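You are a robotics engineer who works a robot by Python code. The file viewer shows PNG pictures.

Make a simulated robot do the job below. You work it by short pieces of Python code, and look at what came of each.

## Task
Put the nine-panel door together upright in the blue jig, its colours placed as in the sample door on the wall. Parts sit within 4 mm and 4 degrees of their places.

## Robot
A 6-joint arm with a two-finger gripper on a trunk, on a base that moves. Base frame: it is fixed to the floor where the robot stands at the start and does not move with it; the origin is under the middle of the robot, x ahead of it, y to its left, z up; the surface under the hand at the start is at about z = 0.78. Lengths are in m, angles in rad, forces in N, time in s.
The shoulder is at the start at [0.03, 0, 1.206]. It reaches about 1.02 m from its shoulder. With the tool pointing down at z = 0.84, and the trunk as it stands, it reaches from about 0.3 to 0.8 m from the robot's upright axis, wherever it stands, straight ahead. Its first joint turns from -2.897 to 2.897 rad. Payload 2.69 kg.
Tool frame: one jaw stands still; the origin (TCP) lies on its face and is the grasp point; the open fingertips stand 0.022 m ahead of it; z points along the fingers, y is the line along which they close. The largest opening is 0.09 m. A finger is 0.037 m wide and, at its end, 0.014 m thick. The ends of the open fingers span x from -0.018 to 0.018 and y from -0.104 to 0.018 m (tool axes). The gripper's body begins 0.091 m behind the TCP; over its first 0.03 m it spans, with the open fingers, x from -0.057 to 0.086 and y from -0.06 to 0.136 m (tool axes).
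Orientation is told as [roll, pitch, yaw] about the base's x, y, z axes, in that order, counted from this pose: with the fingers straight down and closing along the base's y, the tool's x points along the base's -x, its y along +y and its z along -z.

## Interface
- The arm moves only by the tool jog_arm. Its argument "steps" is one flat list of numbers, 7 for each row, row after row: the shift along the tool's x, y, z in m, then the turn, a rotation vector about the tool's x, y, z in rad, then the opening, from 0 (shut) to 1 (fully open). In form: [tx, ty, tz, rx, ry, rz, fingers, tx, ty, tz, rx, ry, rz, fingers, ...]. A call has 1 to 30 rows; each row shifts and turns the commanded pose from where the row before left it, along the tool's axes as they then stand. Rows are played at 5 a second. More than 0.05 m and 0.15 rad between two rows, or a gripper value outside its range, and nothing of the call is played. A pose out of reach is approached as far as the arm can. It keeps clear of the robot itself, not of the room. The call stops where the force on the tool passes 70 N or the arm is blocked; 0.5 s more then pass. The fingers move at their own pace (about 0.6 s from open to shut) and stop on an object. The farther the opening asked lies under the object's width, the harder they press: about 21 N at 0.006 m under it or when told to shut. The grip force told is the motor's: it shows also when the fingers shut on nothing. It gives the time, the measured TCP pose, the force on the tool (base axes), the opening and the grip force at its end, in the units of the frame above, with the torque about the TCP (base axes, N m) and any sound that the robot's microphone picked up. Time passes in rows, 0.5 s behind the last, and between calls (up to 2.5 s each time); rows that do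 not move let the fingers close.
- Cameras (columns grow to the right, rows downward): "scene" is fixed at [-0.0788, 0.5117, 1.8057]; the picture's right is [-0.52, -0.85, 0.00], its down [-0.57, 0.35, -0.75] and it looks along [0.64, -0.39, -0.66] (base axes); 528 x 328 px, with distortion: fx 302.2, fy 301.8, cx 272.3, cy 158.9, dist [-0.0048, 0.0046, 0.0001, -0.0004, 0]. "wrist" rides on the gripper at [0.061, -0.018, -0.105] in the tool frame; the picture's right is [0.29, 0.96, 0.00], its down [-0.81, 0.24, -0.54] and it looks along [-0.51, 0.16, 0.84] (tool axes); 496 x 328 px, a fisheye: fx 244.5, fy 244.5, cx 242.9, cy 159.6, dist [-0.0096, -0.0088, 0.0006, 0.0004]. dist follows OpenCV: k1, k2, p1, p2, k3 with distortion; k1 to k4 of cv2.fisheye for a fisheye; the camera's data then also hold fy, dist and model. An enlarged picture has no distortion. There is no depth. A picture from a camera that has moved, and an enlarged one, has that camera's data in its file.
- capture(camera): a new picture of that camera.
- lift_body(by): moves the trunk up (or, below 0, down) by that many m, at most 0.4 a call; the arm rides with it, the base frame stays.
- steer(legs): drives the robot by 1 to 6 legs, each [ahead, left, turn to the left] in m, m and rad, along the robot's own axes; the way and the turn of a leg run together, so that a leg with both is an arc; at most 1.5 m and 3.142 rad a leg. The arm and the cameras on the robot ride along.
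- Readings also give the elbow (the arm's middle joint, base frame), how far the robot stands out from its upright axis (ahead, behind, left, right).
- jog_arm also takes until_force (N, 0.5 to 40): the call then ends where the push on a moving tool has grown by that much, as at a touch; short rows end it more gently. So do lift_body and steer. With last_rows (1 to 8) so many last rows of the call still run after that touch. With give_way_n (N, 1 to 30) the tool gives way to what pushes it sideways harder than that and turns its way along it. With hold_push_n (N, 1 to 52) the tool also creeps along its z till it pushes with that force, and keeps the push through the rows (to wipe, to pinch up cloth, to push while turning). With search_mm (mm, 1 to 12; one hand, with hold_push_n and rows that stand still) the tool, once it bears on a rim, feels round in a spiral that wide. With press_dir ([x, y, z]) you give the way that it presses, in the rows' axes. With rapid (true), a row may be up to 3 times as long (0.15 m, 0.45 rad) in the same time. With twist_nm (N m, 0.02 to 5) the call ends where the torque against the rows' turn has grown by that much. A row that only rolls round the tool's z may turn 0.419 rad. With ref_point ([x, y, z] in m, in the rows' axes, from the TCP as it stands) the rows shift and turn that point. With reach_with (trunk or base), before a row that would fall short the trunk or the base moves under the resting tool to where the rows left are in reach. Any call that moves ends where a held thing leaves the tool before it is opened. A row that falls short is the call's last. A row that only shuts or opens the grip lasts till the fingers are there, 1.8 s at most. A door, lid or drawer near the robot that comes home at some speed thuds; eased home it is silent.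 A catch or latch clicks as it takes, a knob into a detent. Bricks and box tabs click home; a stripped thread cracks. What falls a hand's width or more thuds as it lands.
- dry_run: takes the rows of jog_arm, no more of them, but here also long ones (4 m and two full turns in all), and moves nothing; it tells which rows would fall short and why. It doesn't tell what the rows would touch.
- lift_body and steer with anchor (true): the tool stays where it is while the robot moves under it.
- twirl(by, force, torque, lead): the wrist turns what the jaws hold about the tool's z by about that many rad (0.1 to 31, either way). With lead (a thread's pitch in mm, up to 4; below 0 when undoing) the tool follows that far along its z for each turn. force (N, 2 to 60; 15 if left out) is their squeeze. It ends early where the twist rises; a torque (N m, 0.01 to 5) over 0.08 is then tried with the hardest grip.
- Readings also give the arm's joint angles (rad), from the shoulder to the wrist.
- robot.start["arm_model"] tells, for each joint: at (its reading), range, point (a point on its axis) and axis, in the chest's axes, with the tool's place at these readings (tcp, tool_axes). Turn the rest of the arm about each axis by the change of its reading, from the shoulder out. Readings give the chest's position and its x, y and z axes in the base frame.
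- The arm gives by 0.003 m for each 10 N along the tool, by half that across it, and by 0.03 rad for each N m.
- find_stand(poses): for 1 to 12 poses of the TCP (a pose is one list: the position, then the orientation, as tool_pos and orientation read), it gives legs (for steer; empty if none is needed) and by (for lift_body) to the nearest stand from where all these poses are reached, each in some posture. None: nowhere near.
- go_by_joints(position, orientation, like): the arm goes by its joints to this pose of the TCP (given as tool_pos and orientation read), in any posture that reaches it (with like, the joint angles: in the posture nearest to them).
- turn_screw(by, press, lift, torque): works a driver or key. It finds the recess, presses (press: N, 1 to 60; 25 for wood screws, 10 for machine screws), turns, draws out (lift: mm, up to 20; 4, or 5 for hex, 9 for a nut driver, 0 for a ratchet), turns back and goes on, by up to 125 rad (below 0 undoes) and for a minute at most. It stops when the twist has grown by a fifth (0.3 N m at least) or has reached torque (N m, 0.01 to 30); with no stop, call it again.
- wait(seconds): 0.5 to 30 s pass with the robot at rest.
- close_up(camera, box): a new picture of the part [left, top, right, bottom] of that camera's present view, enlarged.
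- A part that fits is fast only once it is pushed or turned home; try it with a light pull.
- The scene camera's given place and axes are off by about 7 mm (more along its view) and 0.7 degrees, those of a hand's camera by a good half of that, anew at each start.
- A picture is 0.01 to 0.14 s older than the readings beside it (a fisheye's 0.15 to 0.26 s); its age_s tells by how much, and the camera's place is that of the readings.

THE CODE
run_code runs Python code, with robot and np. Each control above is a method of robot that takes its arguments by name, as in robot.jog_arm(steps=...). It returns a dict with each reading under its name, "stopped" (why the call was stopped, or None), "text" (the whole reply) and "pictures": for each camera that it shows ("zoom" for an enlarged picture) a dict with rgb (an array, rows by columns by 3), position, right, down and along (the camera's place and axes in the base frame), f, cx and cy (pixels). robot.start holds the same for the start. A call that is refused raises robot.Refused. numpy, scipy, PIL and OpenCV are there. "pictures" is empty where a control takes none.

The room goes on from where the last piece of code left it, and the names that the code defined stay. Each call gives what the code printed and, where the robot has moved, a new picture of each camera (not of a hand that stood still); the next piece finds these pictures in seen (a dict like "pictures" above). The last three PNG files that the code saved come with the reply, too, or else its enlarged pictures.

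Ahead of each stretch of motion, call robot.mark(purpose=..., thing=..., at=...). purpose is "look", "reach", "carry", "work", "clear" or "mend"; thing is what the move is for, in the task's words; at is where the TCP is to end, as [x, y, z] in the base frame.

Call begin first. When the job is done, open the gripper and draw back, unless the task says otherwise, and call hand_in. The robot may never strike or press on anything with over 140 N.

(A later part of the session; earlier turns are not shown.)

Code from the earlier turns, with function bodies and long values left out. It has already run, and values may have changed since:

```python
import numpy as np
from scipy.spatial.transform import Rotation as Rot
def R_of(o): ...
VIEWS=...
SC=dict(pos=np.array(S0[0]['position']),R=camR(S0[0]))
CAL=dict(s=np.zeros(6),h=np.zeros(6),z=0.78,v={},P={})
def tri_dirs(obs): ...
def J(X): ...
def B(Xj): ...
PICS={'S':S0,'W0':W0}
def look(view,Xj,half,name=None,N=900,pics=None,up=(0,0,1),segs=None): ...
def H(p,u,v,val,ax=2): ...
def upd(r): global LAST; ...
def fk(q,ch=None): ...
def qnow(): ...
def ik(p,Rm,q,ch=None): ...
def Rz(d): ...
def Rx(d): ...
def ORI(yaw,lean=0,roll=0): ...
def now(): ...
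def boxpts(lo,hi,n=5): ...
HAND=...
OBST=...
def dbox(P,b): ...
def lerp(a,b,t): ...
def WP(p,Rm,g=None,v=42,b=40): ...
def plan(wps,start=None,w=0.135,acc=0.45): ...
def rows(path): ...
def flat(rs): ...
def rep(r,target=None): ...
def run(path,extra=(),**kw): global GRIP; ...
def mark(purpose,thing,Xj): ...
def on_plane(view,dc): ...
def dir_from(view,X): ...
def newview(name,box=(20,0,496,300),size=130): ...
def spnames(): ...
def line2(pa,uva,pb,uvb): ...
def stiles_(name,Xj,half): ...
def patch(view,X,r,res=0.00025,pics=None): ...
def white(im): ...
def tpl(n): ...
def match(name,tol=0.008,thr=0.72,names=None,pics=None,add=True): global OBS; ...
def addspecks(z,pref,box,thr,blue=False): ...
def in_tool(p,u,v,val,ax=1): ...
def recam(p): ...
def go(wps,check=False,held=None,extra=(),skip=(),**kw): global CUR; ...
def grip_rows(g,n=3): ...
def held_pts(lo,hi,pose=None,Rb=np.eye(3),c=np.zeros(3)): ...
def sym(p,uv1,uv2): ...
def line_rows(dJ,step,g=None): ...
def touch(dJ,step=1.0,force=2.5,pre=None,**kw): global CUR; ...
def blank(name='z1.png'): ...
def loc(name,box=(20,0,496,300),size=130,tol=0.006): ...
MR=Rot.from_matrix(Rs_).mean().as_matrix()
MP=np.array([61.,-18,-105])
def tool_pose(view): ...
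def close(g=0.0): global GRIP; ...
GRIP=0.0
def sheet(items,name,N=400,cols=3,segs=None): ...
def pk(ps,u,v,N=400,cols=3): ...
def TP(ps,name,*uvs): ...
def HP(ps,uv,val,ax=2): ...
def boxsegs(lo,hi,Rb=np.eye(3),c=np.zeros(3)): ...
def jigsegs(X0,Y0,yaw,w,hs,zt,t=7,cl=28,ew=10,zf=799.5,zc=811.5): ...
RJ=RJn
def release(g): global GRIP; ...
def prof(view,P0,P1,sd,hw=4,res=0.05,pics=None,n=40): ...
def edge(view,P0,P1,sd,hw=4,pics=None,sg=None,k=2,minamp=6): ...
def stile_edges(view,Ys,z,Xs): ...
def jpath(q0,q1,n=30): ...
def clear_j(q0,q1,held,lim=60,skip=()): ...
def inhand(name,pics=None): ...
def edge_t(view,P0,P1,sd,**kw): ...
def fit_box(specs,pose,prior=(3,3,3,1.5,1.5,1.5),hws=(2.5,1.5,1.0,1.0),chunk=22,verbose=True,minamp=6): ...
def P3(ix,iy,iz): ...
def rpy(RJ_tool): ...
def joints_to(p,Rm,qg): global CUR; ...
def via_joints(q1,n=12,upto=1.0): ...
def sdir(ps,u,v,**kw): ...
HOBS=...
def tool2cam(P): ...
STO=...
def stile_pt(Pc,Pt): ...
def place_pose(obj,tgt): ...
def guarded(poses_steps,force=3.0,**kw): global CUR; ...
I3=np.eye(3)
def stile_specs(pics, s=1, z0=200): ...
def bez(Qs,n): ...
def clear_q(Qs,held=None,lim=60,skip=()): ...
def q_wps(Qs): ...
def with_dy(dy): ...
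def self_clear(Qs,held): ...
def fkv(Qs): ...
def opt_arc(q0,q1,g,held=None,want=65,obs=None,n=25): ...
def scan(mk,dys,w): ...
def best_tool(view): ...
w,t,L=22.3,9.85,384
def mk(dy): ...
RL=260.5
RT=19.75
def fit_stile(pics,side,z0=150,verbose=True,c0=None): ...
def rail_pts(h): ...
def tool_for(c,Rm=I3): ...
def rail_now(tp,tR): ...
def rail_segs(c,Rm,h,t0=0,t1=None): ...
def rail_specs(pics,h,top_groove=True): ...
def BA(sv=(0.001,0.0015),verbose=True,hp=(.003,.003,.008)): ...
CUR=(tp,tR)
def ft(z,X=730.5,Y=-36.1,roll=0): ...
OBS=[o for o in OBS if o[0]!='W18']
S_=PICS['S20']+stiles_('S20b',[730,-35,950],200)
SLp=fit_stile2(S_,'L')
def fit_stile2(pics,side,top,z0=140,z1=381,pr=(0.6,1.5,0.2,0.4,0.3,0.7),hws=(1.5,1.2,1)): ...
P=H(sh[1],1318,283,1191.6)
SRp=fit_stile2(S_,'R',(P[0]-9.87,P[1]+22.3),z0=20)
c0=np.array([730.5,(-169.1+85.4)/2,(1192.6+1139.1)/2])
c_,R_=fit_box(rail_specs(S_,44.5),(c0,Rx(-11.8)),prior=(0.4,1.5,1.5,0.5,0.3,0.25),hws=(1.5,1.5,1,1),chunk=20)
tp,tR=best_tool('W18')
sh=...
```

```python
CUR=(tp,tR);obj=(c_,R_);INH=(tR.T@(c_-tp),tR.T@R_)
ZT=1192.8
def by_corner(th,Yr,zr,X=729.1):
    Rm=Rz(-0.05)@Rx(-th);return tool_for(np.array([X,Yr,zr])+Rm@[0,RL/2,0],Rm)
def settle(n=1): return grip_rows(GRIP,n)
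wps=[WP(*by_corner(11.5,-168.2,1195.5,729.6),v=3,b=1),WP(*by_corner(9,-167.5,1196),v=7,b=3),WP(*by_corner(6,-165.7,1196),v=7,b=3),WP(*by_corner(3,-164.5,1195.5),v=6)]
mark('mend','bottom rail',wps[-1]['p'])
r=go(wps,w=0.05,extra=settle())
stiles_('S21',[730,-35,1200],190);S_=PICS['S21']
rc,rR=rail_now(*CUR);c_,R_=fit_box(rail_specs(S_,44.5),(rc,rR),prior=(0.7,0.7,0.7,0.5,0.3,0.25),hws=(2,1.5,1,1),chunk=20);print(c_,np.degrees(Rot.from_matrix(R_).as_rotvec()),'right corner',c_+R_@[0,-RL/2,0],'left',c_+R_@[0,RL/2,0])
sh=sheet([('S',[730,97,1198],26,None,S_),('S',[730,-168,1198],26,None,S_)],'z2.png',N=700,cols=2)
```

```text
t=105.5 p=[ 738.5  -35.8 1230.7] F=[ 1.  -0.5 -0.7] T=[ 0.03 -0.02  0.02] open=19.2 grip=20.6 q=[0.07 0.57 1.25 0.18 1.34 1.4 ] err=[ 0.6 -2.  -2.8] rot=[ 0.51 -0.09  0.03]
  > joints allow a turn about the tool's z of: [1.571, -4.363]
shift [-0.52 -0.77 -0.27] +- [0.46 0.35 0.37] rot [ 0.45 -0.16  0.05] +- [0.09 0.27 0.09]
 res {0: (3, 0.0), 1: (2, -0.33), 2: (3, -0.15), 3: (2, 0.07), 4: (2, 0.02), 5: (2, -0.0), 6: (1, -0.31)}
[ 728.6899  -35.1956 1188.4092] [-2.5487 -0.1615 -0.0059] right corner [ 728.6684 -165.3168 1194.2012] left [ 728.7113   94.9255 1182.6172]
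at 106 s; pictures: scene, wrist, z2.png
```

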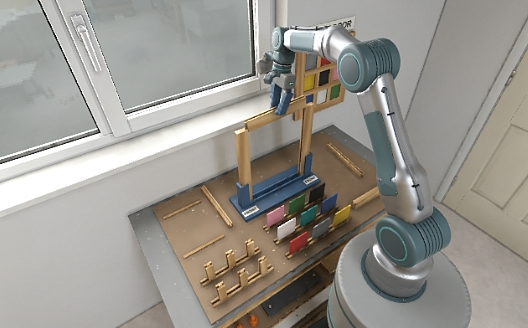

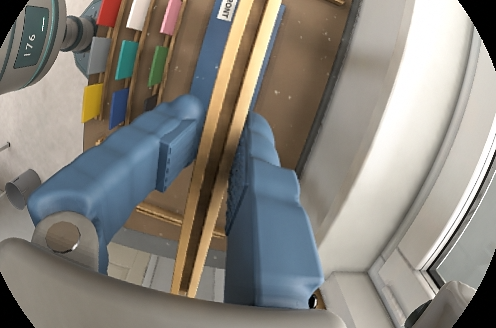

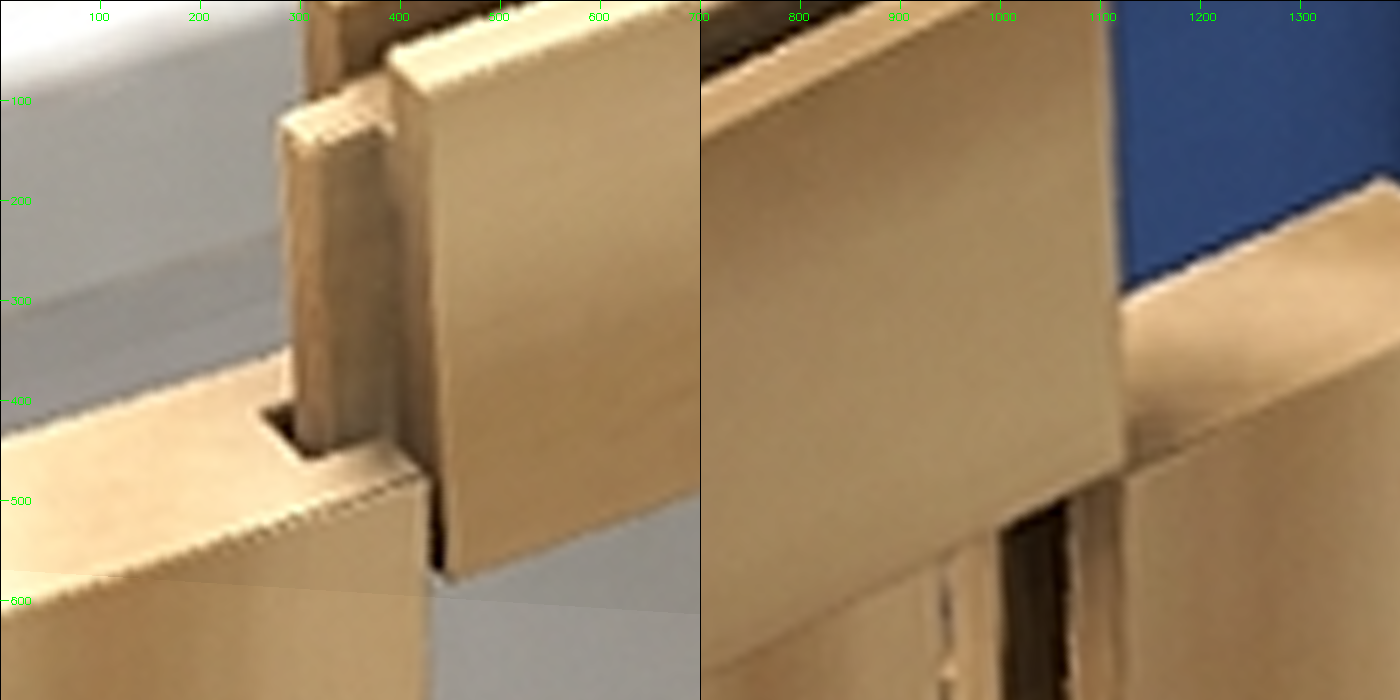

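```python
tp,tR=loc('W19',box=(20,0,496,300),size=130,tol=0.008)
rc,rR=rail_now(tp,tR);print(rc,np.degrees(Rot.from_matrix(rR).as_rotvec()))
def rail_wspecs(view,h,groove=True,xs=((-58,-20),(65,128)),sgn=-1):
    a=RT/2;S=[]
    for x0,x1 in xs:
        for X in ((-a,a,-3.65,3.65) if groove else (-a,a)): S.append((view,None,(X,sgn*x0,h),(X,sgn*x1,h)))
    return S
c_,R_=fit_box(rail_specs(S_,44.5)+rail_wspecs('W19',44.5,xs=((-50,-20),(50,120))),(rc,rR),prior=(1.5,1.5,1.5,0.7,0.3,0.4),hws=(2,1.5,1,0.8),chunk=20);print(c_,np.degrees(Rot.from_matrix(R_).as_rotvec()),'right corner',c_+R_@[0,-RL/2,0],'left',c_+R_@[0,RL/2,0])
for z in (1191.6,1192.8): print(z,'R inner front',H(recam(sh[1]),1125,477,z),'R outer back',H(sh[1],1381,175,z),'L inner front',H(recam(sh[0]),428,476,z))
```

```text
W19 cand 16 matched 16 mean off [-1.2   2.68]
W19 cand 17 matched 17 mean off [-0.01  0.01]
hand [ 4.37  0.17 -7.57 -5.    0.12  5.74] z 789.08 rms 0.34
vision [ 738.2  -36.2 1230.9] minus CUR [ 0.3 -2.4 -2.6] [ 0.38 -0.11  0.04] e [-0.6  0.3 -0.6 -4.2 -2.6  0.8]
[ 729.6045  -36.5374 1186.0385] [-2.6189 -0.1099 -0.0124]
shift [-0.17  0.75  1.76] +- [0.21 0.15 0.14] rot [ 0.08 -0.12  0.01] +- [0.06 0.25 0.04]
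 res {0: (3, 0.05), 1: (2, 0.1), 2: (3, -0.05), 3: (2, -0.05), 4: (2, 0.16), 5: (2, -0.07), 6: (1, -0.14), 7: (1, 0.19), 8: (2, -0.17), 9: (2, -0.07), 10: (2, 0.03), 11: (4, 0.27), 12: (4, -0.23), 13: (4, -0.08), 14: (4, 0.12)}
[ 729.4316  -35.7856 1187.8015] [-2.5427 -0.2256 -0.004 ] right corner [ 729.4112 -165.9074 1193.58  ] left [ 729.4521   94.3361 1182.0231]
1191.6 R inner front [ 720.5 -167.1 1191.6] R outer back [ 740.8 -211.6 1191.6] L inner front [ 720.9   95.3 1191.6]
1192.8 R inner front [ 719.1 -165.8 1192.8] R outer back [ 739.3 -210.2 1192.8] L inner front [ 719.4   96.2 1192.8]
at 106 s; pictures: 547_zoom.png, 548_zoom.png, 549_zoom.png
```

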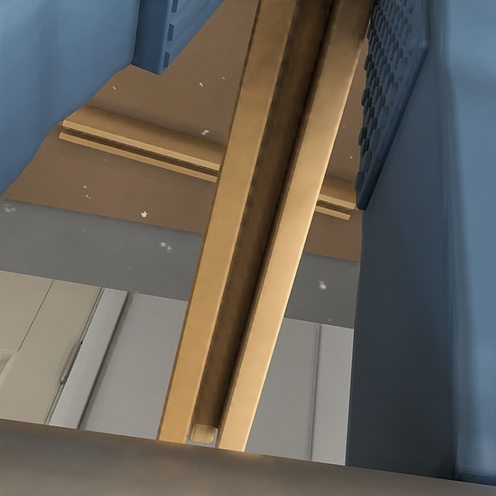

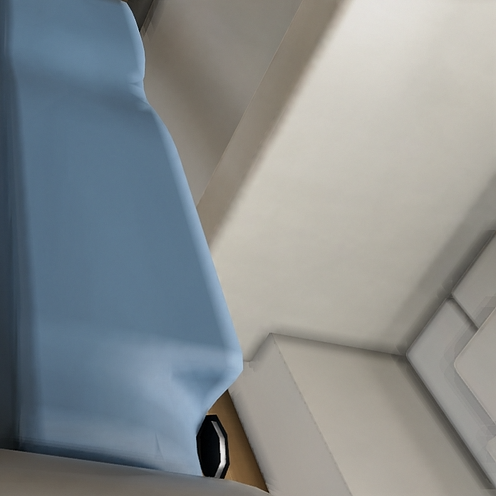

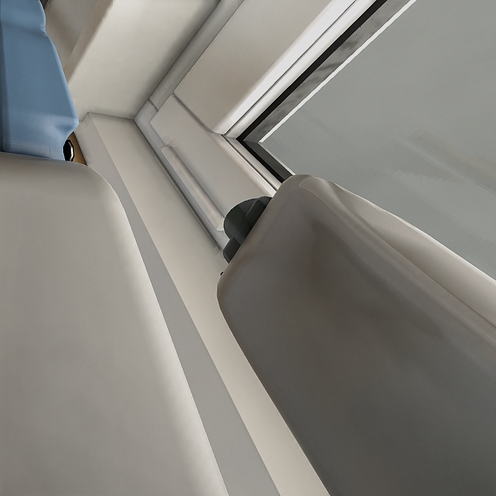

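```python
CUR=(tp,tR);INH=(tR.T@(c_-tp),tR.T@R_)
wps=[WP(*by_corner(2.5,-164.0,1195.0,729.3),v=1.5,b=0.3),WP(*by_corner(2.2,-164.0,1185.0,729.3),v=2.5)]
r=go(wps,w=0.05,extra=settle())
stiles_('S22',[730,-35,1200],190);S_=PICS['S22']
rc,rR=rail_now(*CUR);c_,R_=fit_box(rail_specs(S_,44.5),(rc,rR),prior=(0.7,0.7,0.7,1.5,0.3,0.25),hws=(2,1.5,1,1),chunk=20);print(c_,np.degrees(Rot.from_matrix(R_).as_rotvec()),'right corner',c_+R_@[0,-RL/2,0],'left',c_+R_@[0,RL/2,0])
sh=sheet([('S',[730,97,1198],26,None,S_),('S',[730,-168,1198],26,None,S_)],'z2.png',N=700,cols=2)
```

```text
t=107.1 p=[ 738.7  -34.5 1222. ] F=[ 0.6 -0.  -1.5] T=[ 0.03 -0.04 -0.01] open=19.2 grip=21.2 q=[0.07 0.58 1.27 0.18 1.32 1.4 ] err=[ 0.3  0.1 -1.1] rot=[-0.27 -0.21  0.04]
  > joints allow a turn about the tool's z of: [1.571, -4.363]
shift [-0.35  0.02 -0.25] +- [0.46 0.35 0.37] rot [-0.39  0.06 -0.02] +- [0.09 0.26 0.09]
 res {0: (3, -0.1), 1: (2, 0.07), 2: (3, 0.1), 3: (2, 0.02), 4: (2, 0.07), 5: (2, -0.0), 6: (1, -0.14)}
[ 729.0594  -33.8255 1179.7472] [-2.5869  0.0629 -0.0651] right corner [ 728.9146 -163.9427 1185.6261] left [ 729.2042   96.2917 1173.8683]
at 107 s; pictures: scene, wrist, z2.png
```

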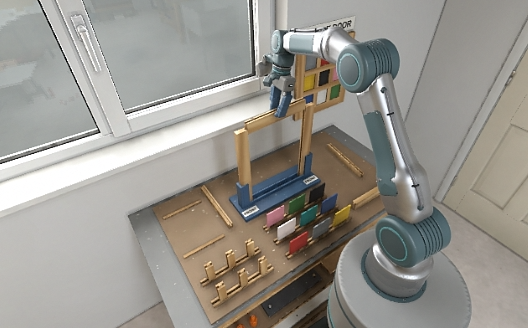

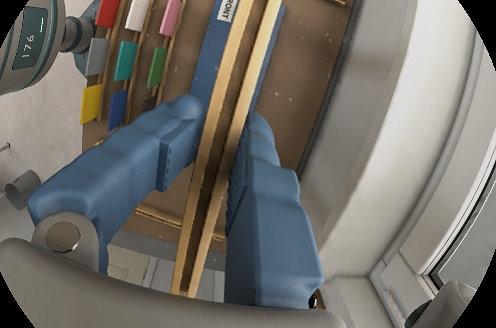

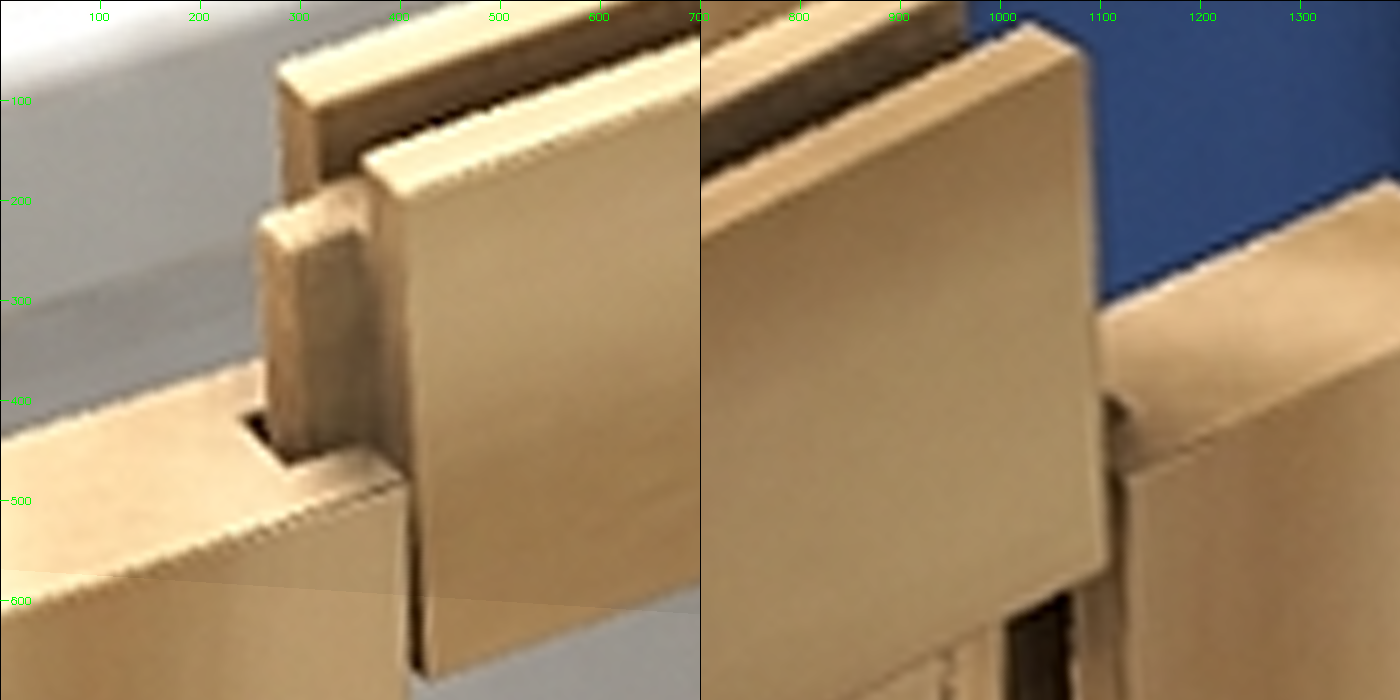

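```python
INH=(CUR[1].T@(c_-CUR[0]),CUR[1].T@R_)
OBST['stileL']=((719,96,807),(740,141,1193));OBST['stileR']=((719,-211,807),(740,-166.5,1193))
wps=[WP(*tool_for([729.3,-34.8,1165],Rx(-0.5)),v=6,b=5),WP(*tool_for([729.4,-35.1,1130]),v=12,b=10),WP(*tool_for([729.6,-35.3,960]),v=16,b=10),WP(*tool_for([729.6,-35.3,832]),v=11)]
path=go(wps,check=True,skip=('bench','jigbase'))
mark('carry','bottom rail',tool_for([729.6,-35.3,808])[0])
r=go(wps[:3],extra=[]) if False else None
print(robot.dry_run(steps=flat(rows(path)[:30]))['text'])
```

```text
rows 28
ikerr 0.0001 qmin [0.07 0.59 1.25 0.18 0.73 1.16] qmax [0.09 1.04 1.46 0.33 1.33 1.39] dq 0.03 {('wrist', 'stileR'): (-2, 19), ('fore', 'stileR'): (24, 28)}
every row is in reach
at 107 s; pictures: scene, wrist
```

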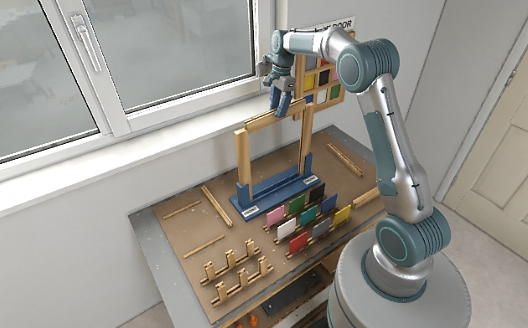

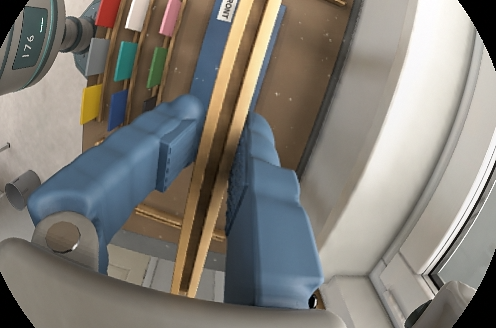

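```python
def circ(c,ax,r,n=24):
    e1=np.cross(ax,[0.3,0.5,0.8]);e1/=np.linalg.norm(e1);e2=np.cross(ax,e1);P=[c+r*(np.cos(a)*e1+np.sin(a)*e2) for a in np.linspace(0,2*np.pi,n+1)];return list(zip(P,P[1:]))
def wrist_segs(tp,tR,q):
    ax=fkv(np.array([q]))[3][0,4];c=tp-238*tR[:,2];S=[(c-60*ax,c+60*ax)]
    for s in (-45,45): S+=circ(c+s*ax,ax,40)
    return c,S
c1,s1=wrist_segs(*CUR,qnow());c2,s2=wrist_segs(*tool_pose('H8'),[0.37,0.65,2.24,-0.45,-1.34,0.11]);c3,s3=wrist_segs(*tool_pose('H2'),[-0.4,0.63,2.3,0.35,-1.37,-0.07])
stiles_('S23',c1,110)
sh=sheet([('S',c1,100,None,PICS['S23']),('S',c2,100,None,PICS['S14']),('S',c3,100,None,PICS['S11'])],'z1.png',N=500,segs=s1+s2+s3)
```

```text
at 107 s; pictures: z1.png
```

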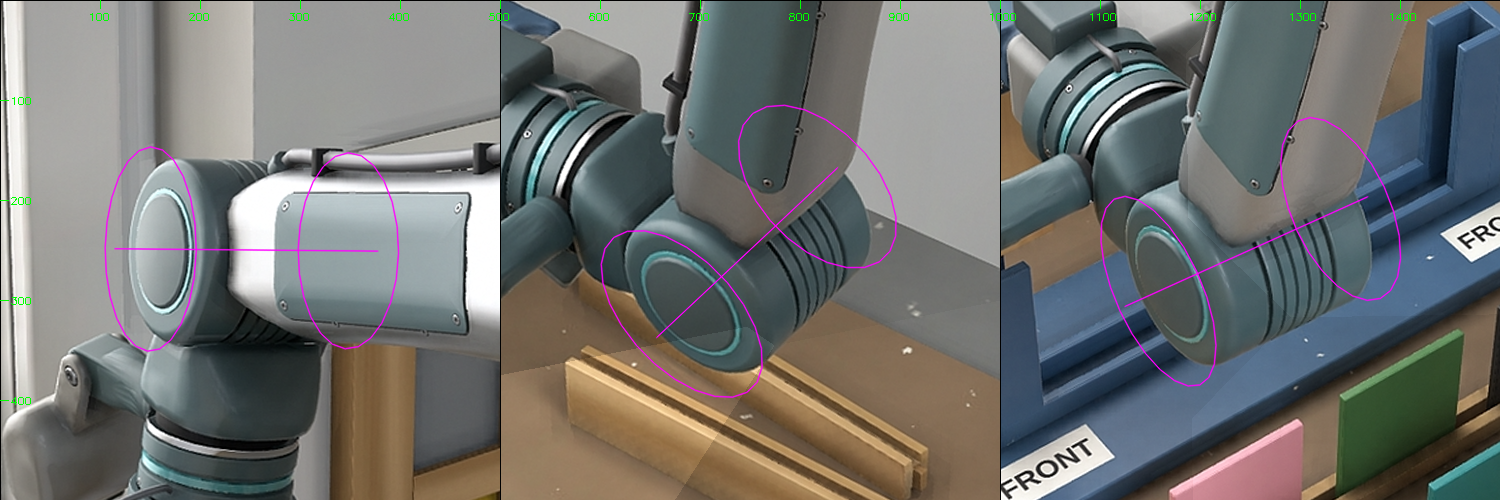

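```python
def clear(path,held=None,ch=None,q=None,skip=(),lim=30,verbose=True):
    q=qnow() if q is None else q;best={};Q=[];emax=0
    for k,(p,Rm,*_) in enumerate(path):
        q,e=ik(B(p),RJ@Rm,q,ch);Q.append(q);emax=max(emax,e)
        _,_,pts,axs=fk(q,ch);pj=np.array([J(x) for x in pts]);aj=axs@RJ
        parts={n:(p+v@Rm.T,0) for n,v in HAND.items()}
        parts['wrist']=(p-238*Rm[:,2]+np.outer(np.linspace(-12,12,3),aj[4]),45)
        parts['fore']=(pj[4]+np.outer(np.linspace(0,1,20),pj[3]-pj[4]),45)
        if held is not None: parts['held']=(p+held@Rm.T,0)
        for n,(P,rad) in parts.items():
            for m,b in OBST.items():
                if (n,m) in skip or m in skip: continue
                d=dbox(P,b).min()-rad
                if d<best.get((n,m),(lim,))[0]: best[(n,m)]=(round(float(d)),k)
    Q=np.array(Q)
    if verbose: print('ikerr %.4f'%emax,'qmin',Q.min(0).round(2),'qmax',Q.max(0).round(2),'dq',(np.abs(np.diff(Q,axis=0)).max().round(2) if len(Q)>1 else 0),best)
    return Q
path=go(wps,check=True,skip=('bench','jigbase'))
r=go(wps,extra=settle())
stiles_('S24',[730,-35,860],190);S_=PICS['S24']
rc,rR=rail_now(*CUR);c_,R_=fit_box([s for k,s in enumerate(rail_specs(S_,44.5)) if k in (1,3,5,6)]+[('S',S_,(-RT/2,100,0),(-RT/2,40,0)),('S',S_,(RT/2,90,44.5),(RT/2,50,44.5))],(rc,rR),prior=(0.5,0.5,1.5,1.0,0.3,0.2),hws=(2.5,1.5,1,1),chunk=20);print(c_,np.degrees(Rot.from_matrix(R_).as_rotvec()))
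a=look('S',[730,-35,870],200,'z1.png',pics=S_,N=1000)
```

```text
rows 28
ikerr 0.0001 qmin [0.07 0.59 1.25 0.18 0.73 1.16] qmax [0.09 1.04 1.46 0.33 1.33 1.39] dq 0.03 {('wrist', 'stileR'): (20, 20)}
t=113.1 p=[738.9 -37.8 875.8] F=[-0.3 -1.  -1.3] T=[-0.03  0.01 -0.01] open=19.2 grip=20.5 q=[0.09 1.03 1.45 0.34 0.72 1.15] err=[0.  0.2 0.5] rot=[ 0.12 -0.15  0.08]
  > joints allow a turn about the tool's z of: [1.745, -4.189]
shift [ 0.04 -0.25  1.32] +- [0.38 0.37 0.48] rot [ 0.23 -0.17 -0.08] +- [0.23 0.23 0.18]
 res {0: (2, -0.08), 1: (2, 0.06), 2: (2, -0.03), 4: (3, 0.06), 5: (2, -0.05)}
[729.6423 -35.5468 833.3231] [ 0.225  -0.1748 -0.0774]
at 113 s; pictures: scene, wrist, z1.png
```

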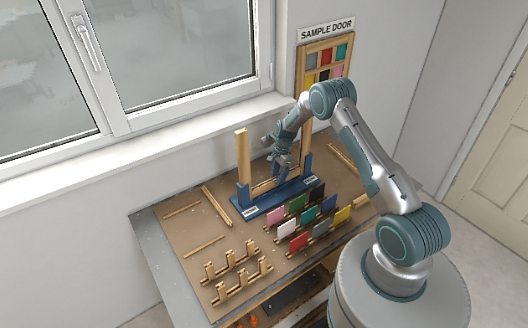

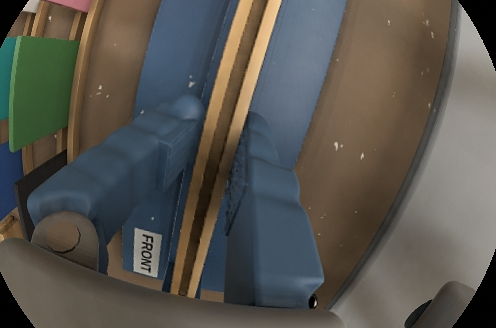

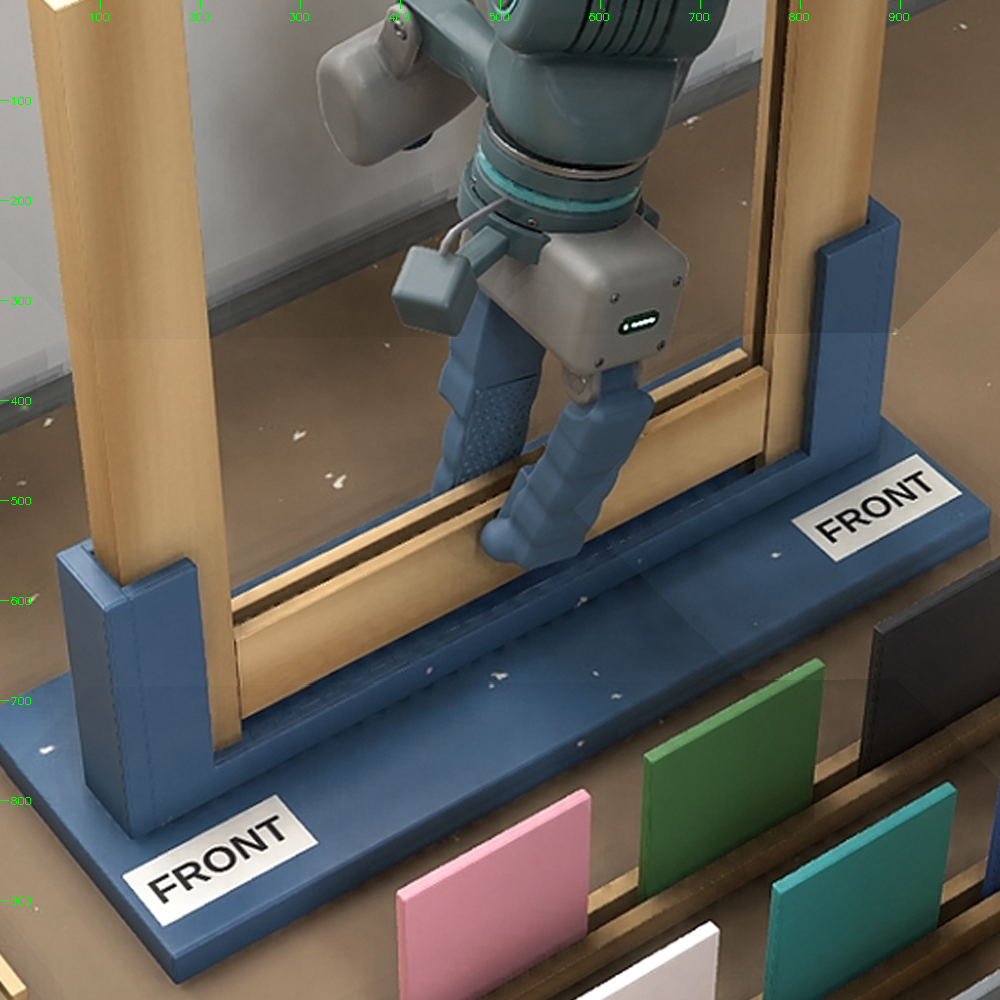

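```python
loc('W20',box=(20,0,496,300),size=130)
PA,PB,PC,PD=[tool_for([729.6,-35.3,z]) for z in (826,819,812,803)]
r=guarded([(*PA,4),(*PB,1.7),(*PC,3.5),(*PD,1.3)],force=3.5)
print('rail z',803+CUR[0][2]-PD[0][2]);blank()
```

```text
W20 cand 7 matched 7 mean off [-1.76 -0.61]
W20 cand 7 matched 7 mean off [ 0.   -0.01]
hand [ 4.34  0.09 -7.61 -4.94  0.17  5.81] z 788.8 rms 0.33
vision [738.8 -36.6 880.2] minus CUR [-0.1  1.3  5. ] [ 0.19 -0.26  0.09] e [-0.4 -0.3  2.9  0.5  0.6 -1. ]
t=114.3 p=[738.4 -37.3 868.2] F=[-0.1 -0.9 -2.2] T=[-0.08 -0.01  0.01] open=19.2 grip=20.7 q=[0.09 1.04 1.45 0.34 0.71 1.15] err=[-0.5  0.7  0.5] rot=[-0.05 -0.26  0.06]
  STOPPED: stopped in row 4: the force on the tool changed by as much as was asked; the commanded pose now lies on the row's line, as far along as the tool got
  > joints allow a turn about the tool's z of: [1.745, -4.189]
  > stopped in row 4: the force on the tool changed by as much as was asked; the commanded pose now lies on the row's line, as far along as the tool got
rail z 824.3999999999997
at 114 s; pictures: scene, wrist, 579_zoom.png, 580_zoom.png, 581_zoom.png
```

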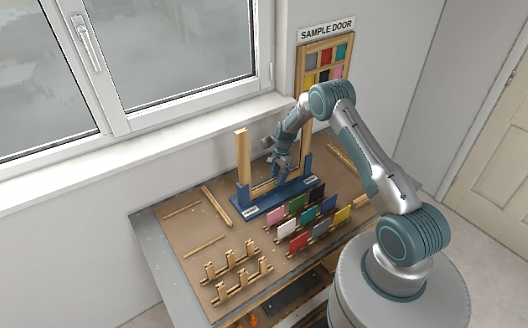

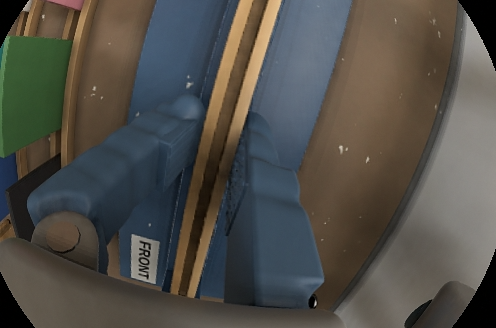

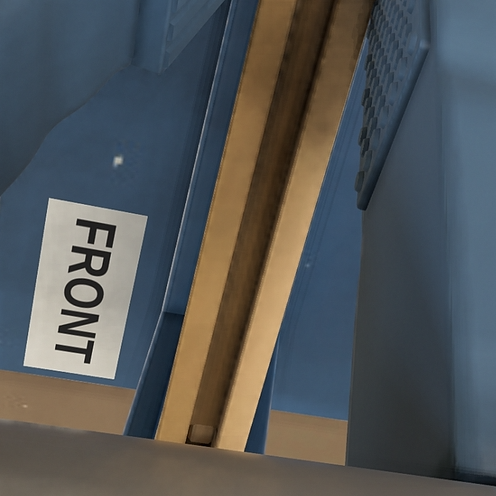

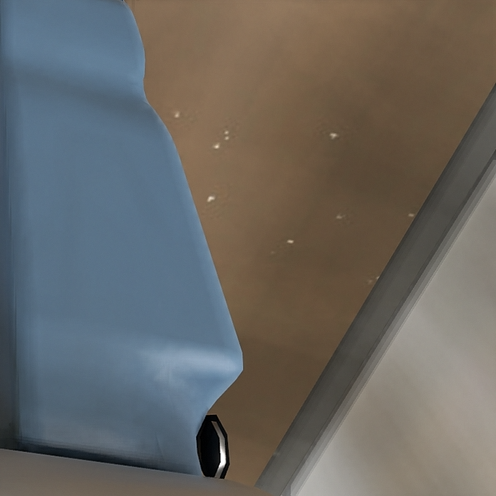

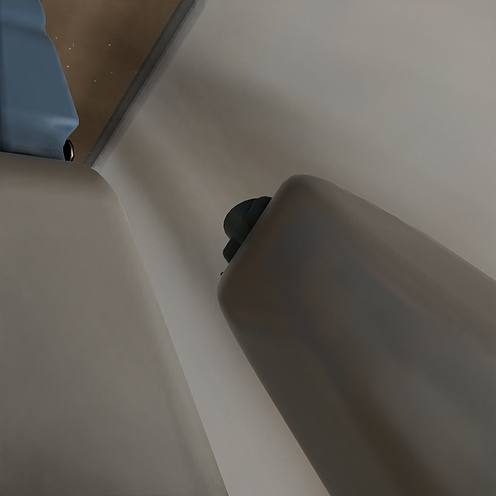

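```python
LOOSE={'W1','W2','W5','W8','W10','W11','W14','W16','W20','W4'}
for v in ('W2','W10'):
    VIEWS[v+'h']=dict(VIEWS[v]);HOBS=[(v+'h',n,d) if a==v else (a,n,d) for a,n,d in HOBS]
def BA(sv=(0.001,0.0015),verbose=True,hp=(.003,.003,.008)):
    names=sorted({o[1] for o in OBS});vs=sorted({o[0] for o in OBS if o[0][0]!='S'}|{o[0] for o in HOBS})
    vi={v:i+1 for i,v in enumerate(vs)};ni={n:i for i,n in enumerate(names)}
    oi=np.array([0 if o[0][0]=='S' else vi[o[0]] for o in OBS]);pi=np.array([ni[o[1]] for o in OBS]);D=np.array([o[2] for o in OBS])
    sig=np.array([o[3] if len(o)>3 else (0.00012 if o[0][0]=='S' else 0.0004) for o in OBS])
    E1=np.cross(D,[0,1,0]);E1/=np.linalg.norm(E1,axis=1)[:,None];E2=np.cross(D,E1)
    onpl=np.array([n.startswith('sp') for n in names])
    P0=[CAL['P'][n] if n in CAL['P'] else tri_dirs([(o[0],o[2]) for o in OBS if o[1]==n])[0] for n in names]
    hn=sorted(CAL['hp']);nv=len(vs);k1=13+6*nv;k2=k1+3*len(hn);k3=k2+6
    x0=np.concatenate([CAL['s'],CAL['h'],[CAL['z']]]+[CAL['v'].get(v,np.zeros(6)) for v in vs]+[CAL['hp'][n]/1000 for n in hn]+[CAL['st']]+P0)
    Mm=np.mean([R_of(V['ori']).T@(V['pos']-V['tcp']) for V in VIEWS.values()],0)
    e0=np.array([np.r_[VIEWS[v]['tcp']+R_of(VIEWS[v]['ori'])@Mm-VIEWS[v]['pos'],Rot.from_matrix(R_of(VIEWS[v]['ori'])@MR@VIEWS[v]['R'].T).as_rotvec()]*0.5 for v in vs])
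    SV=np.array([np.repeat(sv,3)*(2.5 if v in LOOSE else 1) for v in vs])
    VP=np.array([VIEWS[v]['pos'] for v in vs]);VR=np.array([VIEWS[v]['R'] for v in vs]);wt=np.ones((len(OBS),1))
    def f(x):
        e=x[13:k1].reshape(-1,6);P=x[k3:].reshape(-1,3);Re=Rot.from_rotvec(e[:,3:]).as_matrix()@VR
        so,sR=SC['pos']+SC['R']@x[:3],SC['R']@Rot.from_rotvec(x[3:6]).as_matrix()
        O=np.r_[[so],VP+VR@x[6:9]+e[:,:3]];Rm=np.r_[[sR],Re@Rot.from_rotvec(x[9:12]).as_matrix()]
        Q=np.einsum('nij,ni->nj',Rm[oi],P[pi]-O[oi]);Q/=np.linalg.norm(Q,axis=1)[:,None]
        r=np.stack([(Q*E1).sum(1),(Q*E2).sum(1)],1)/sig[:,None]*wt
        ex=[]
        for v,n,d in HOBS:
            i=vi[v]-1;X=VP[i]+e[i,:3]+Re[i]@MR.T@(x[k1+3*hn.index(n):k1+3*hn.index(n)+3]-MP/1000);q=sR.T@(X-so);ex.append((q[:2]/q[2]-d[:2]/d[2])/0.00025)
        for v,Pc,d,Pt in STO:
            i=vi[v];dP=MR.T@(x[k2:k2+3]+np.cross(x[k2+3:k3],Pt/1000));q=sR.T@(O[i]+Rm[i]@(Pc/1000+dP)-so);ex.append((q[:2]/q[2]-d[:2]/d[2])/0.0003)
        pr=[x[:3]/[.004,.004,.009],x[3:6]/0.008,x[6:9]/hp,x[9:12]/0.005,[(x[12]-0.783)/0.008],(P[onpl,2]-x[12])/0.00005,((e-e0)/SV).ravel(),x[k2:k3]/[.001,.0002,.0007,.008,.005,.0015],(x[k1:k2]-x0[k1:k2])/0.05]
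        return np.concatenate([r.ravel()]+ex+pr)
    x=x0.copy();n2=2*len(OBS)
    for it in range(8):
        if it>0:
            raw=f(x)[:n2].reshape(-1,2)/wt;wt=1/np.sqrt(1+(raw**2).sum(1,keepdims=True)/4)
        r0=f(x);Jm=np.zeros((len(r0),len(x)))
        for k in range(k3):
            y=x.copy();y[k]+=1e-6;Jm[:,k]=(f(y)-r0)/1e-6
        npl=np.where(onpl)[0];o0=n2+2*len(HOBS)+2*len(STO)+13
        for a_ in range(3):
            y=x.copy();y[k3+a_::3]+=1e-6;d=(f(y)-r0)/1e-6
            Jm[np.arange(n2),k3+3*np.repeat(pi,2)+a_]=d[:n2];Jm[o0+np.arange(len(npl)),k3+3*npl+a_]=d[o0:o0+len(npl)]
        Hh=Jm.T@Jm+np.eye(len(x));dx=-np.linalg.solve(Hh,Jm.T@r0);x+=dx
        if it>1 and np.abs(dx).max()<2e-5: break
    CAL.update(s=x[:6],h=x[6:12],z=x[12],st=x[k2:k3]);CAL['v'].update({v:x[13+6*i:19+6*i] for i,v in enumerate(vs)});CAL['hp']={n:x[k1+3*i:k1+3*i+3]*1000 for i,n in enumerate(hn)}
    CAL['P'].update({n:x[k3+3*i:k3+3*i+3] for n,i in ni.items()})
    r0=f(x);sd=np.sqrt(np.diag(np.linalg.inv(Hh)));r=r0[:n2].reshape(-1,2)
    if verbose:
        print('rms',np.sqrt((r**2).mean()),'n',len(OBS),'cost',(r0**2).sum());print('scene',x[:6]*1000,'+-',sd[:6]*1000);print('hand',x[6:12]*1000,'+-',sd[6:12]*1000);print('z',x[12],sd[12])
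        print({v:((CAL['v'][v]-e0[i])*1000).round(1).tolist() for i,v in enumerate(vs)})
    return r
tp,tR=loc('W21',box=(20,0,496,300),size=130);r=BA();tp,tR=tool_pose('W21');print(tp)
rc,rR=rail_now(tp,tR);print(rc,np.degrees(Rot.from_matrix(rR).as_rotvec()))
for Y in (0,-20,-90,-130,-155):
    print(Y,'rail top',[edge('W21',[X,Y-8,rc[2]+44.5],[X,Y+8,rc[2]+44.5],[1,0,0],k=1,hw=2) for X in (719.8,739.5)],'wall outer',[edge('W21',[X,Y-8,824],[X,Y+8,824],[1,0,0],k=2,hw=2.5,minamp=3) for X in (712.9,747)])
a=look('W21',[730,-60,845],70,'z1.png',up=(0,-1,0))
```

```text
W21 cand 7 matched 7 mean off [-1.67  0.03]
W21 cand 7 matched 7 mean off [-0.01 -0.03]
hand [ 4.48  0.42 -7.96 -4.91 -0.02  5.46] z 789.44 rms 0.31
vision [738.5 -36.3 869. ] minus CUR [-0.4  1.7  1.4] [ 0.01 -0.26  0.06] e [ 1.3  0.3  0.  -0.2 -0.5 -0.5]
rms 0.3089478722971377 n 296 cost 101.10861296760169
scene [-6.187  -4.5985 -3.4724 12.3474 -4.1529 -0.7973] +- [1.0163 0.6619 1.2221 0.3099 0.7933 0.6764]
hand [ 4.4841  0.42   -7.9578 -4.91   -0.0163  5.4568] +- [0.3547 0.4813 0.6754 0.6078 0.7594 0.9717]
z 0.7894380704602457 0.0008124346769336158
{'H2': [-0.5, 0.4, -0.3, 0.3, 0.4, 0.5], 'W0': [-0.0, -0.3, 0.2, 0.4, -0.2, 0.2], 'W1': [-2.5, 0.1, 1.8, 0.2, -3.3, -0.3], 'W10': [0.6, 1.2, 0.4, 0.6, -1.4, 0.3], 'W10h': [0.4, -0.1, 0.4, 0.0, -0.1, 0.0], 'W11': [-0.1, -0.5, 0.8, 3.2, -3.7, -1.7], 'W12': [-0.3, -0.2, -0.0, 0.7, -1.3, -0.5], 'W14': [0.4, -0.6, 0.4, 1.3, 2.7, -0.9], 'W15': [-0.1, 0.6, -0.2, -0.7, 0.4, -0.4], 'W16': [0.4, 0.7, -0.9, -0.7, -0.4, -0.7], 'W17': [0.3, -0.9, -0.2, -0.6, 0.8, -0.7], 'W19': [-0.5, 0.1, -0.7, -3.3, -1.4, 0.3], 'W2': [0.7, 0.6, -0.8, -1.1, 0.3, -1.6], 'W20': [-0.5, 0.5, 3.5, 0.8, -0.1, -0.7], 'W21': [0.9, 0.6, -0.0, 0.4, -0.2, -0.2], 'W2h': [0.3, -0.0, 0.4, 0.0, -0.1, -0.0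], 'W3': [-0.0, 0.1, -0.3, -0.5, 0.1, 0.5], 'W4': [-0.9, -0.7, -0.4, -0.2, -1.3, -0.6], 'W5': [0.7, 1.3, -0.1, 0.6, 1.3, 1.7], 'W8': [-0.9, -0.3, -0.7, -1.1, -0.0, 0.9], 'W9': [-0.4, -0.8, -0.3, 0.1, 0.4, 1.4]}
[738.5108 -36.2832 869.0377]
[729.432  -33.621  825.7407] [ 0.0113 -0.2559  0.0583]
0 rail top [[(-0.4, 87)], [(-0.15, -70)]] wall outer [[(-2.15, 39), (-1.75, -29)], [(-1.65, -66), (0.15, 38)]]
-20 rail top [[(-0.4, 76)], [(-0.15, -78)]] wall outer [[(-2.15, 28), (-1.8, -17)], [(-1.65, -101), (0.1, 21)]]
-90 rail top [[(-0.4, 60)], [(-0.15, -70)]] wall outer [[(-2.3, 64), (-1.9, -36)], [(-0.05, 49), (0.4, -61)]]
-130 rail top [[(-0.4, 73)], [(-0.15, -101)]] wall outer [[(-2.35, 76), (-1.95, -56)], [(-1.7, -65), (0.25, -57)]]
-155 rail top [[(-0.5, 51)], [(-0.15, -104)]] wall outer [[(-2.4, 72), (-2.0, -59)], [(-1.7, -75), (0.25, -51)]]
at 114 s; pictures: z1.png
```

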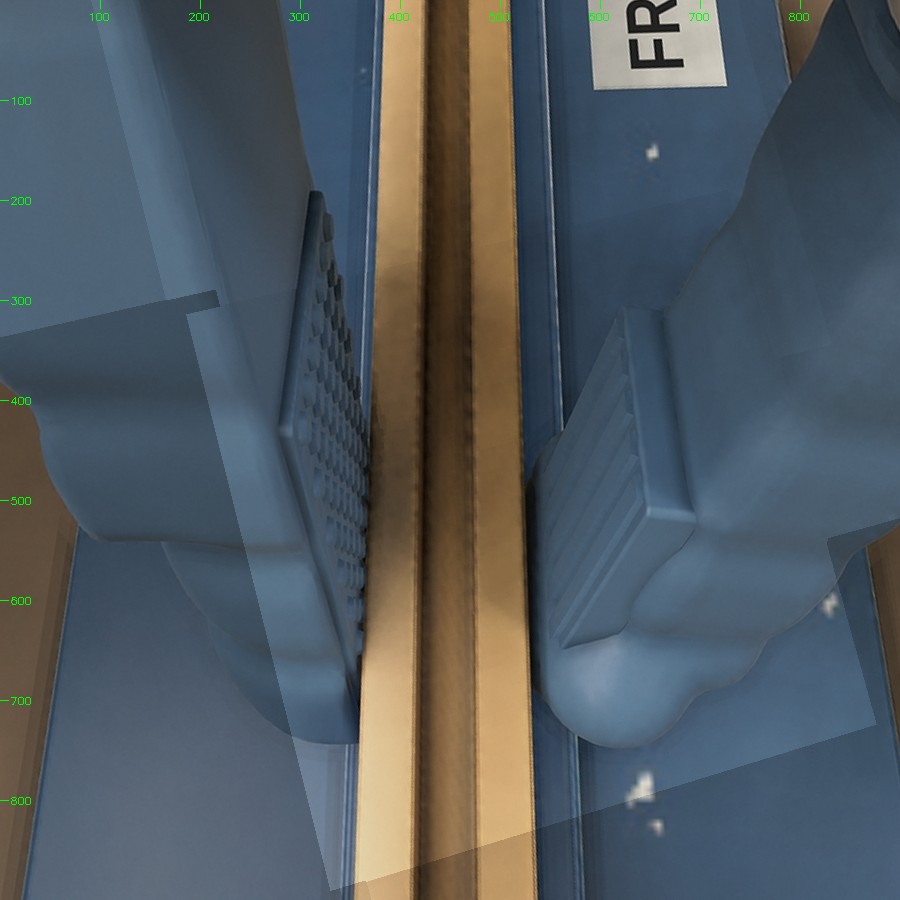

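```python
CUR=(tp,tR);obj=(np.array([729.6,-35.0,825.7]),rR);INH=(tR.T@(obj[0]-tp),tR.T@rR)
PA,PB,PC,PD=[tool_for([728.9,-35.0,z]) for z in (826.8,821,813,804)]
r=guarded([(*PA,1.0),(*PB,1.5),(*PC,4),(*PD,1.3)],force=3.5)
print('rail z',804+CUR[0][2]-PD[0][2])
```

```text
t=116.2 p=[738.8 -36.6 867.2] F=[-0.2 -2.5 -1.1] T=[-0.03 -0.02  0.01] open=19.2 grip=20.4 q=[0.09 1.04 1.44 0.34 0.72 1.16] err=[ 0.7 -0.3 -0.8] rot=[0.01 0.19 0.04]
  STOPPED: stopped in row 7: the force on the tool changed by as much as was asked; the commanded pose now lies on the row's line, as far along as the tool got
  > joints allow a turn about the tool's z of: [1.745, -4.189]
  > stopped in row 7: the force on the tool changed by as much as was asked; the commanded pose now lies on the row's line, as far along as the tool got
rail z 824.7399681306879
at 116 s; pictures: scene, wrist
```

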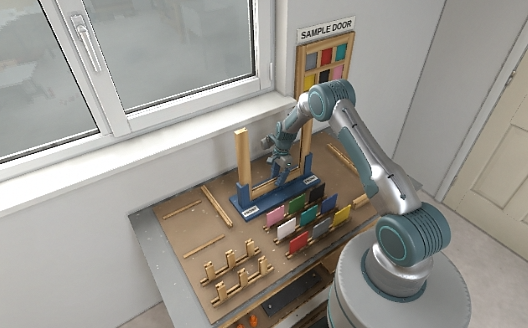

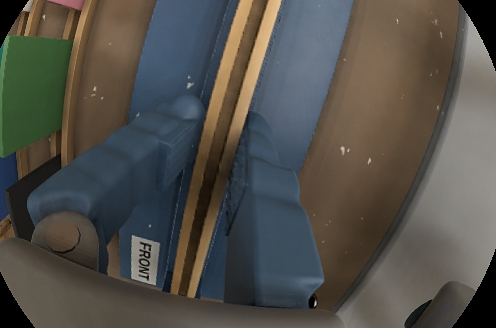

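```python
tp,tR=loc('W22',box=(20,0,496,300),size=130)
rc,rR=rail_now(tp,tR);print(rc,np.degrees(Rot.from_matrix(rR).as_rotvec()))
for Y in (0,-20,-90,-130,-155):
    print(Y,'rail top',[edge('W22',[X,Y-8,rc[2]+44.5],[X,Y+8,rc[2]+44.5],[1,0,0],k=1,hw=2) for X in (719.8,739.5)],'wall outer',[edge('W22',[X,Y-8,824],[X,Y+8,824],[1,0,0],k=3,hw=3,minamp=3) for X in (711,747)])
stiles_('S25',[730,-35,860],190);S_=PICS['S25']
sh=sheet([('S',[725,97,840],36,None,S_),('S',[725,-168,840],36,None,S_)],'z2.png',N=700,cols=2)
sh=sheet([('W16',[729,-35,824],30,(0,-1,0)),('W2',[729,-130,824],30,(0,-1,0)),('W0',[729,60,824],30,(1,0,0))],'z1.png',N=500)
```

```text
W22 cand 7 matched 7 mean off [0.08 1.15]
W22 cand 7 matched 7 mean off [-0.01 -0.01]
hand [ 4.43  0.47 -7.97 -4.88  0.01  5.44] z 789.44 rms 0.31
vision [738.5 -36.3 867.5] minus CUR [ 0.5  0.  -0.5] [0.16 0.24 0.05] e [-0.8 -0.6  0.7 -2.2 -0.8 -0.8]
[729.1921 -34.8739 824.2391] [0.1591 0.2365 0.0528]
0 rail top [[(-0.45, 93)], [(-0.15, -77)]] wall outer [[(-0.2, 43), (0.2, -32), (0.55, 27)], [(-2.25, -71), (-0.2, -36), (0.2, 41)]]
-20 rail top [[(-0.45, 80)], [(-0.2, -83)]] wall outer [[(-0.2, 29), (0.15, -18), (1.1, -10)], [(-2.9, -16), (-2.3, -110), (0.2, 24)]]
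-90 rail top [[(-0.5, 60)], [(-0.25, -73)]] wall outer [[(-0.35, 64), (0.1, -35), (1.0, -14)], [(-2.3, -23), (0.05, 47), (0.45, -60)]]
-130 rail top [[(-0.5, 68)], [(-0.3, -107)]] wall outer [[(-0.45, 88), (-0.0, -58), (0.9, -14)], [(-2.4, -70), (-0.1, 43), (0.35, -59)]]
-155 rail top [[(-0.55, 68)], [(-0.3, -106)]] wall outer [[(-0.5, 98), (-0.0, -65), (0.85, -14)], [(-2.45, -81), (-0.15, 38), (0.3, -56)]]
at 116 s; pictures: z2.png, z1.png
```

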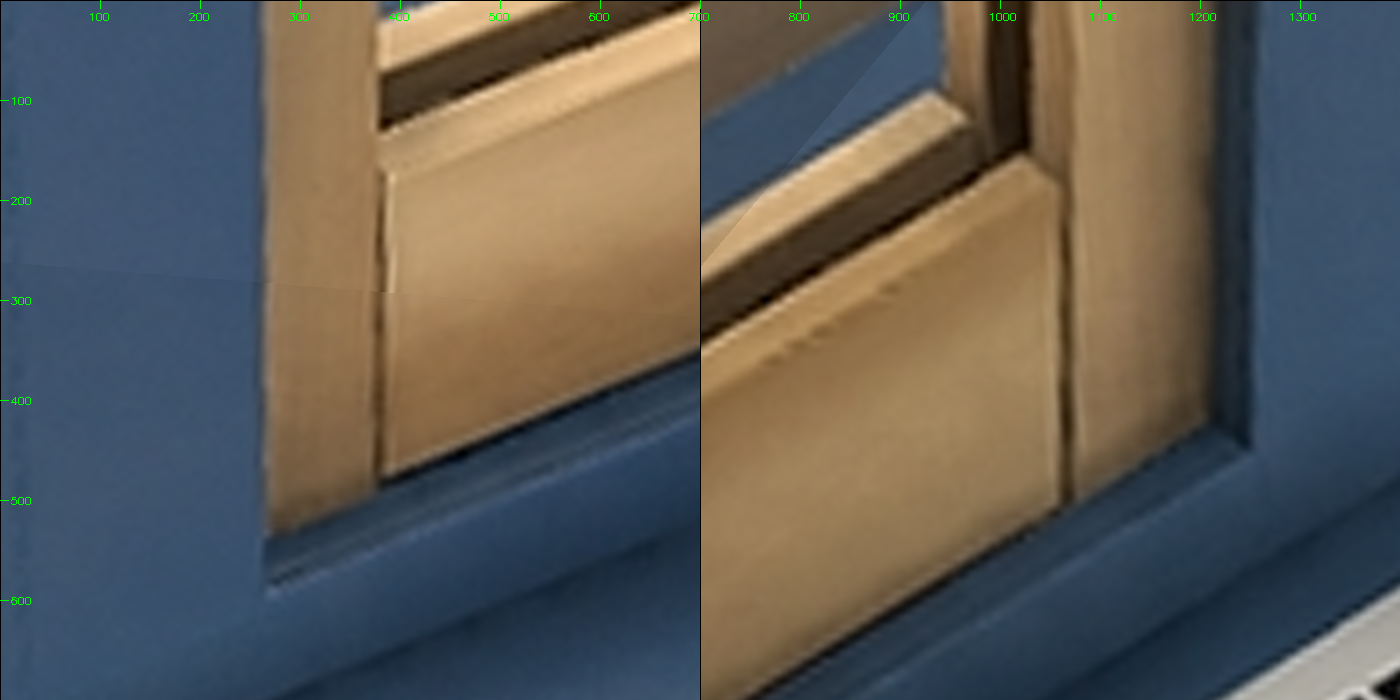

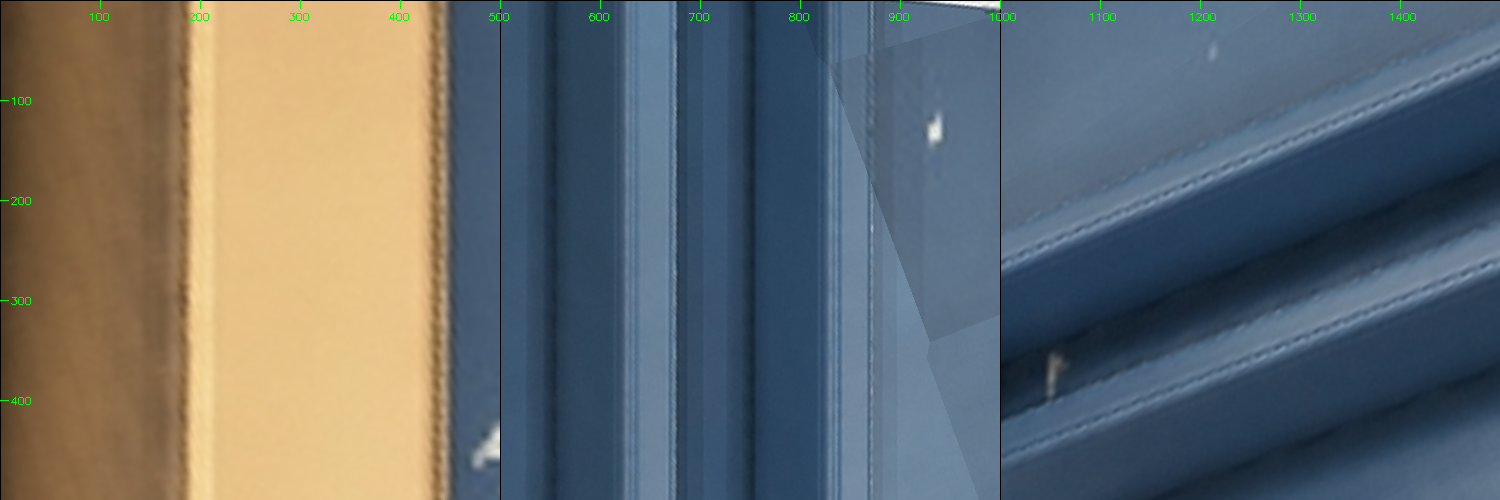

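```python
CUR=(tp,tR);INH=(tR.T@(np.array([729.2,-34.9,824.2])-tp),tR.T@rR)
pr=now()[0]
dn=[float(x) for x in tR.T@[0,0,-1]]
rs=line_rows([0,-0.5,0],1)+line_rows([-1.2,0,0],0.3)+settle(2)+line_rows([0.4,0,0],0.4)+settle(3)
r=upd(robot.jog_arm(steps=flat(rs),hold_push_n=4,press_dir=dn));rep(r);d=now()[0]-pr;print(d)
CUR=(CUR[0]+[-0.8,-0.5,d[2]],CUR[1]);print(rail_now(*CUR)[0])
```

```text
t=118.7 p=[738.9 -38.1 858.5] F=[ 3.7 -0.6 -0.5] T=[ 0.01 -0.14 -0.01] open=19.2 grip=20.9 q=[0.09 1.06 1.44 0.35 0.7  1.14]
  > mean force: [3.6, -0.08, -0.43]
  > joints allow a turn about the tool's z of: [1.745, -4.014]
[ 0.107  -1.5095 -8.7   ]
[728.4 -35.4 815.5]
at 119 s; pictures: scene, wrist
```

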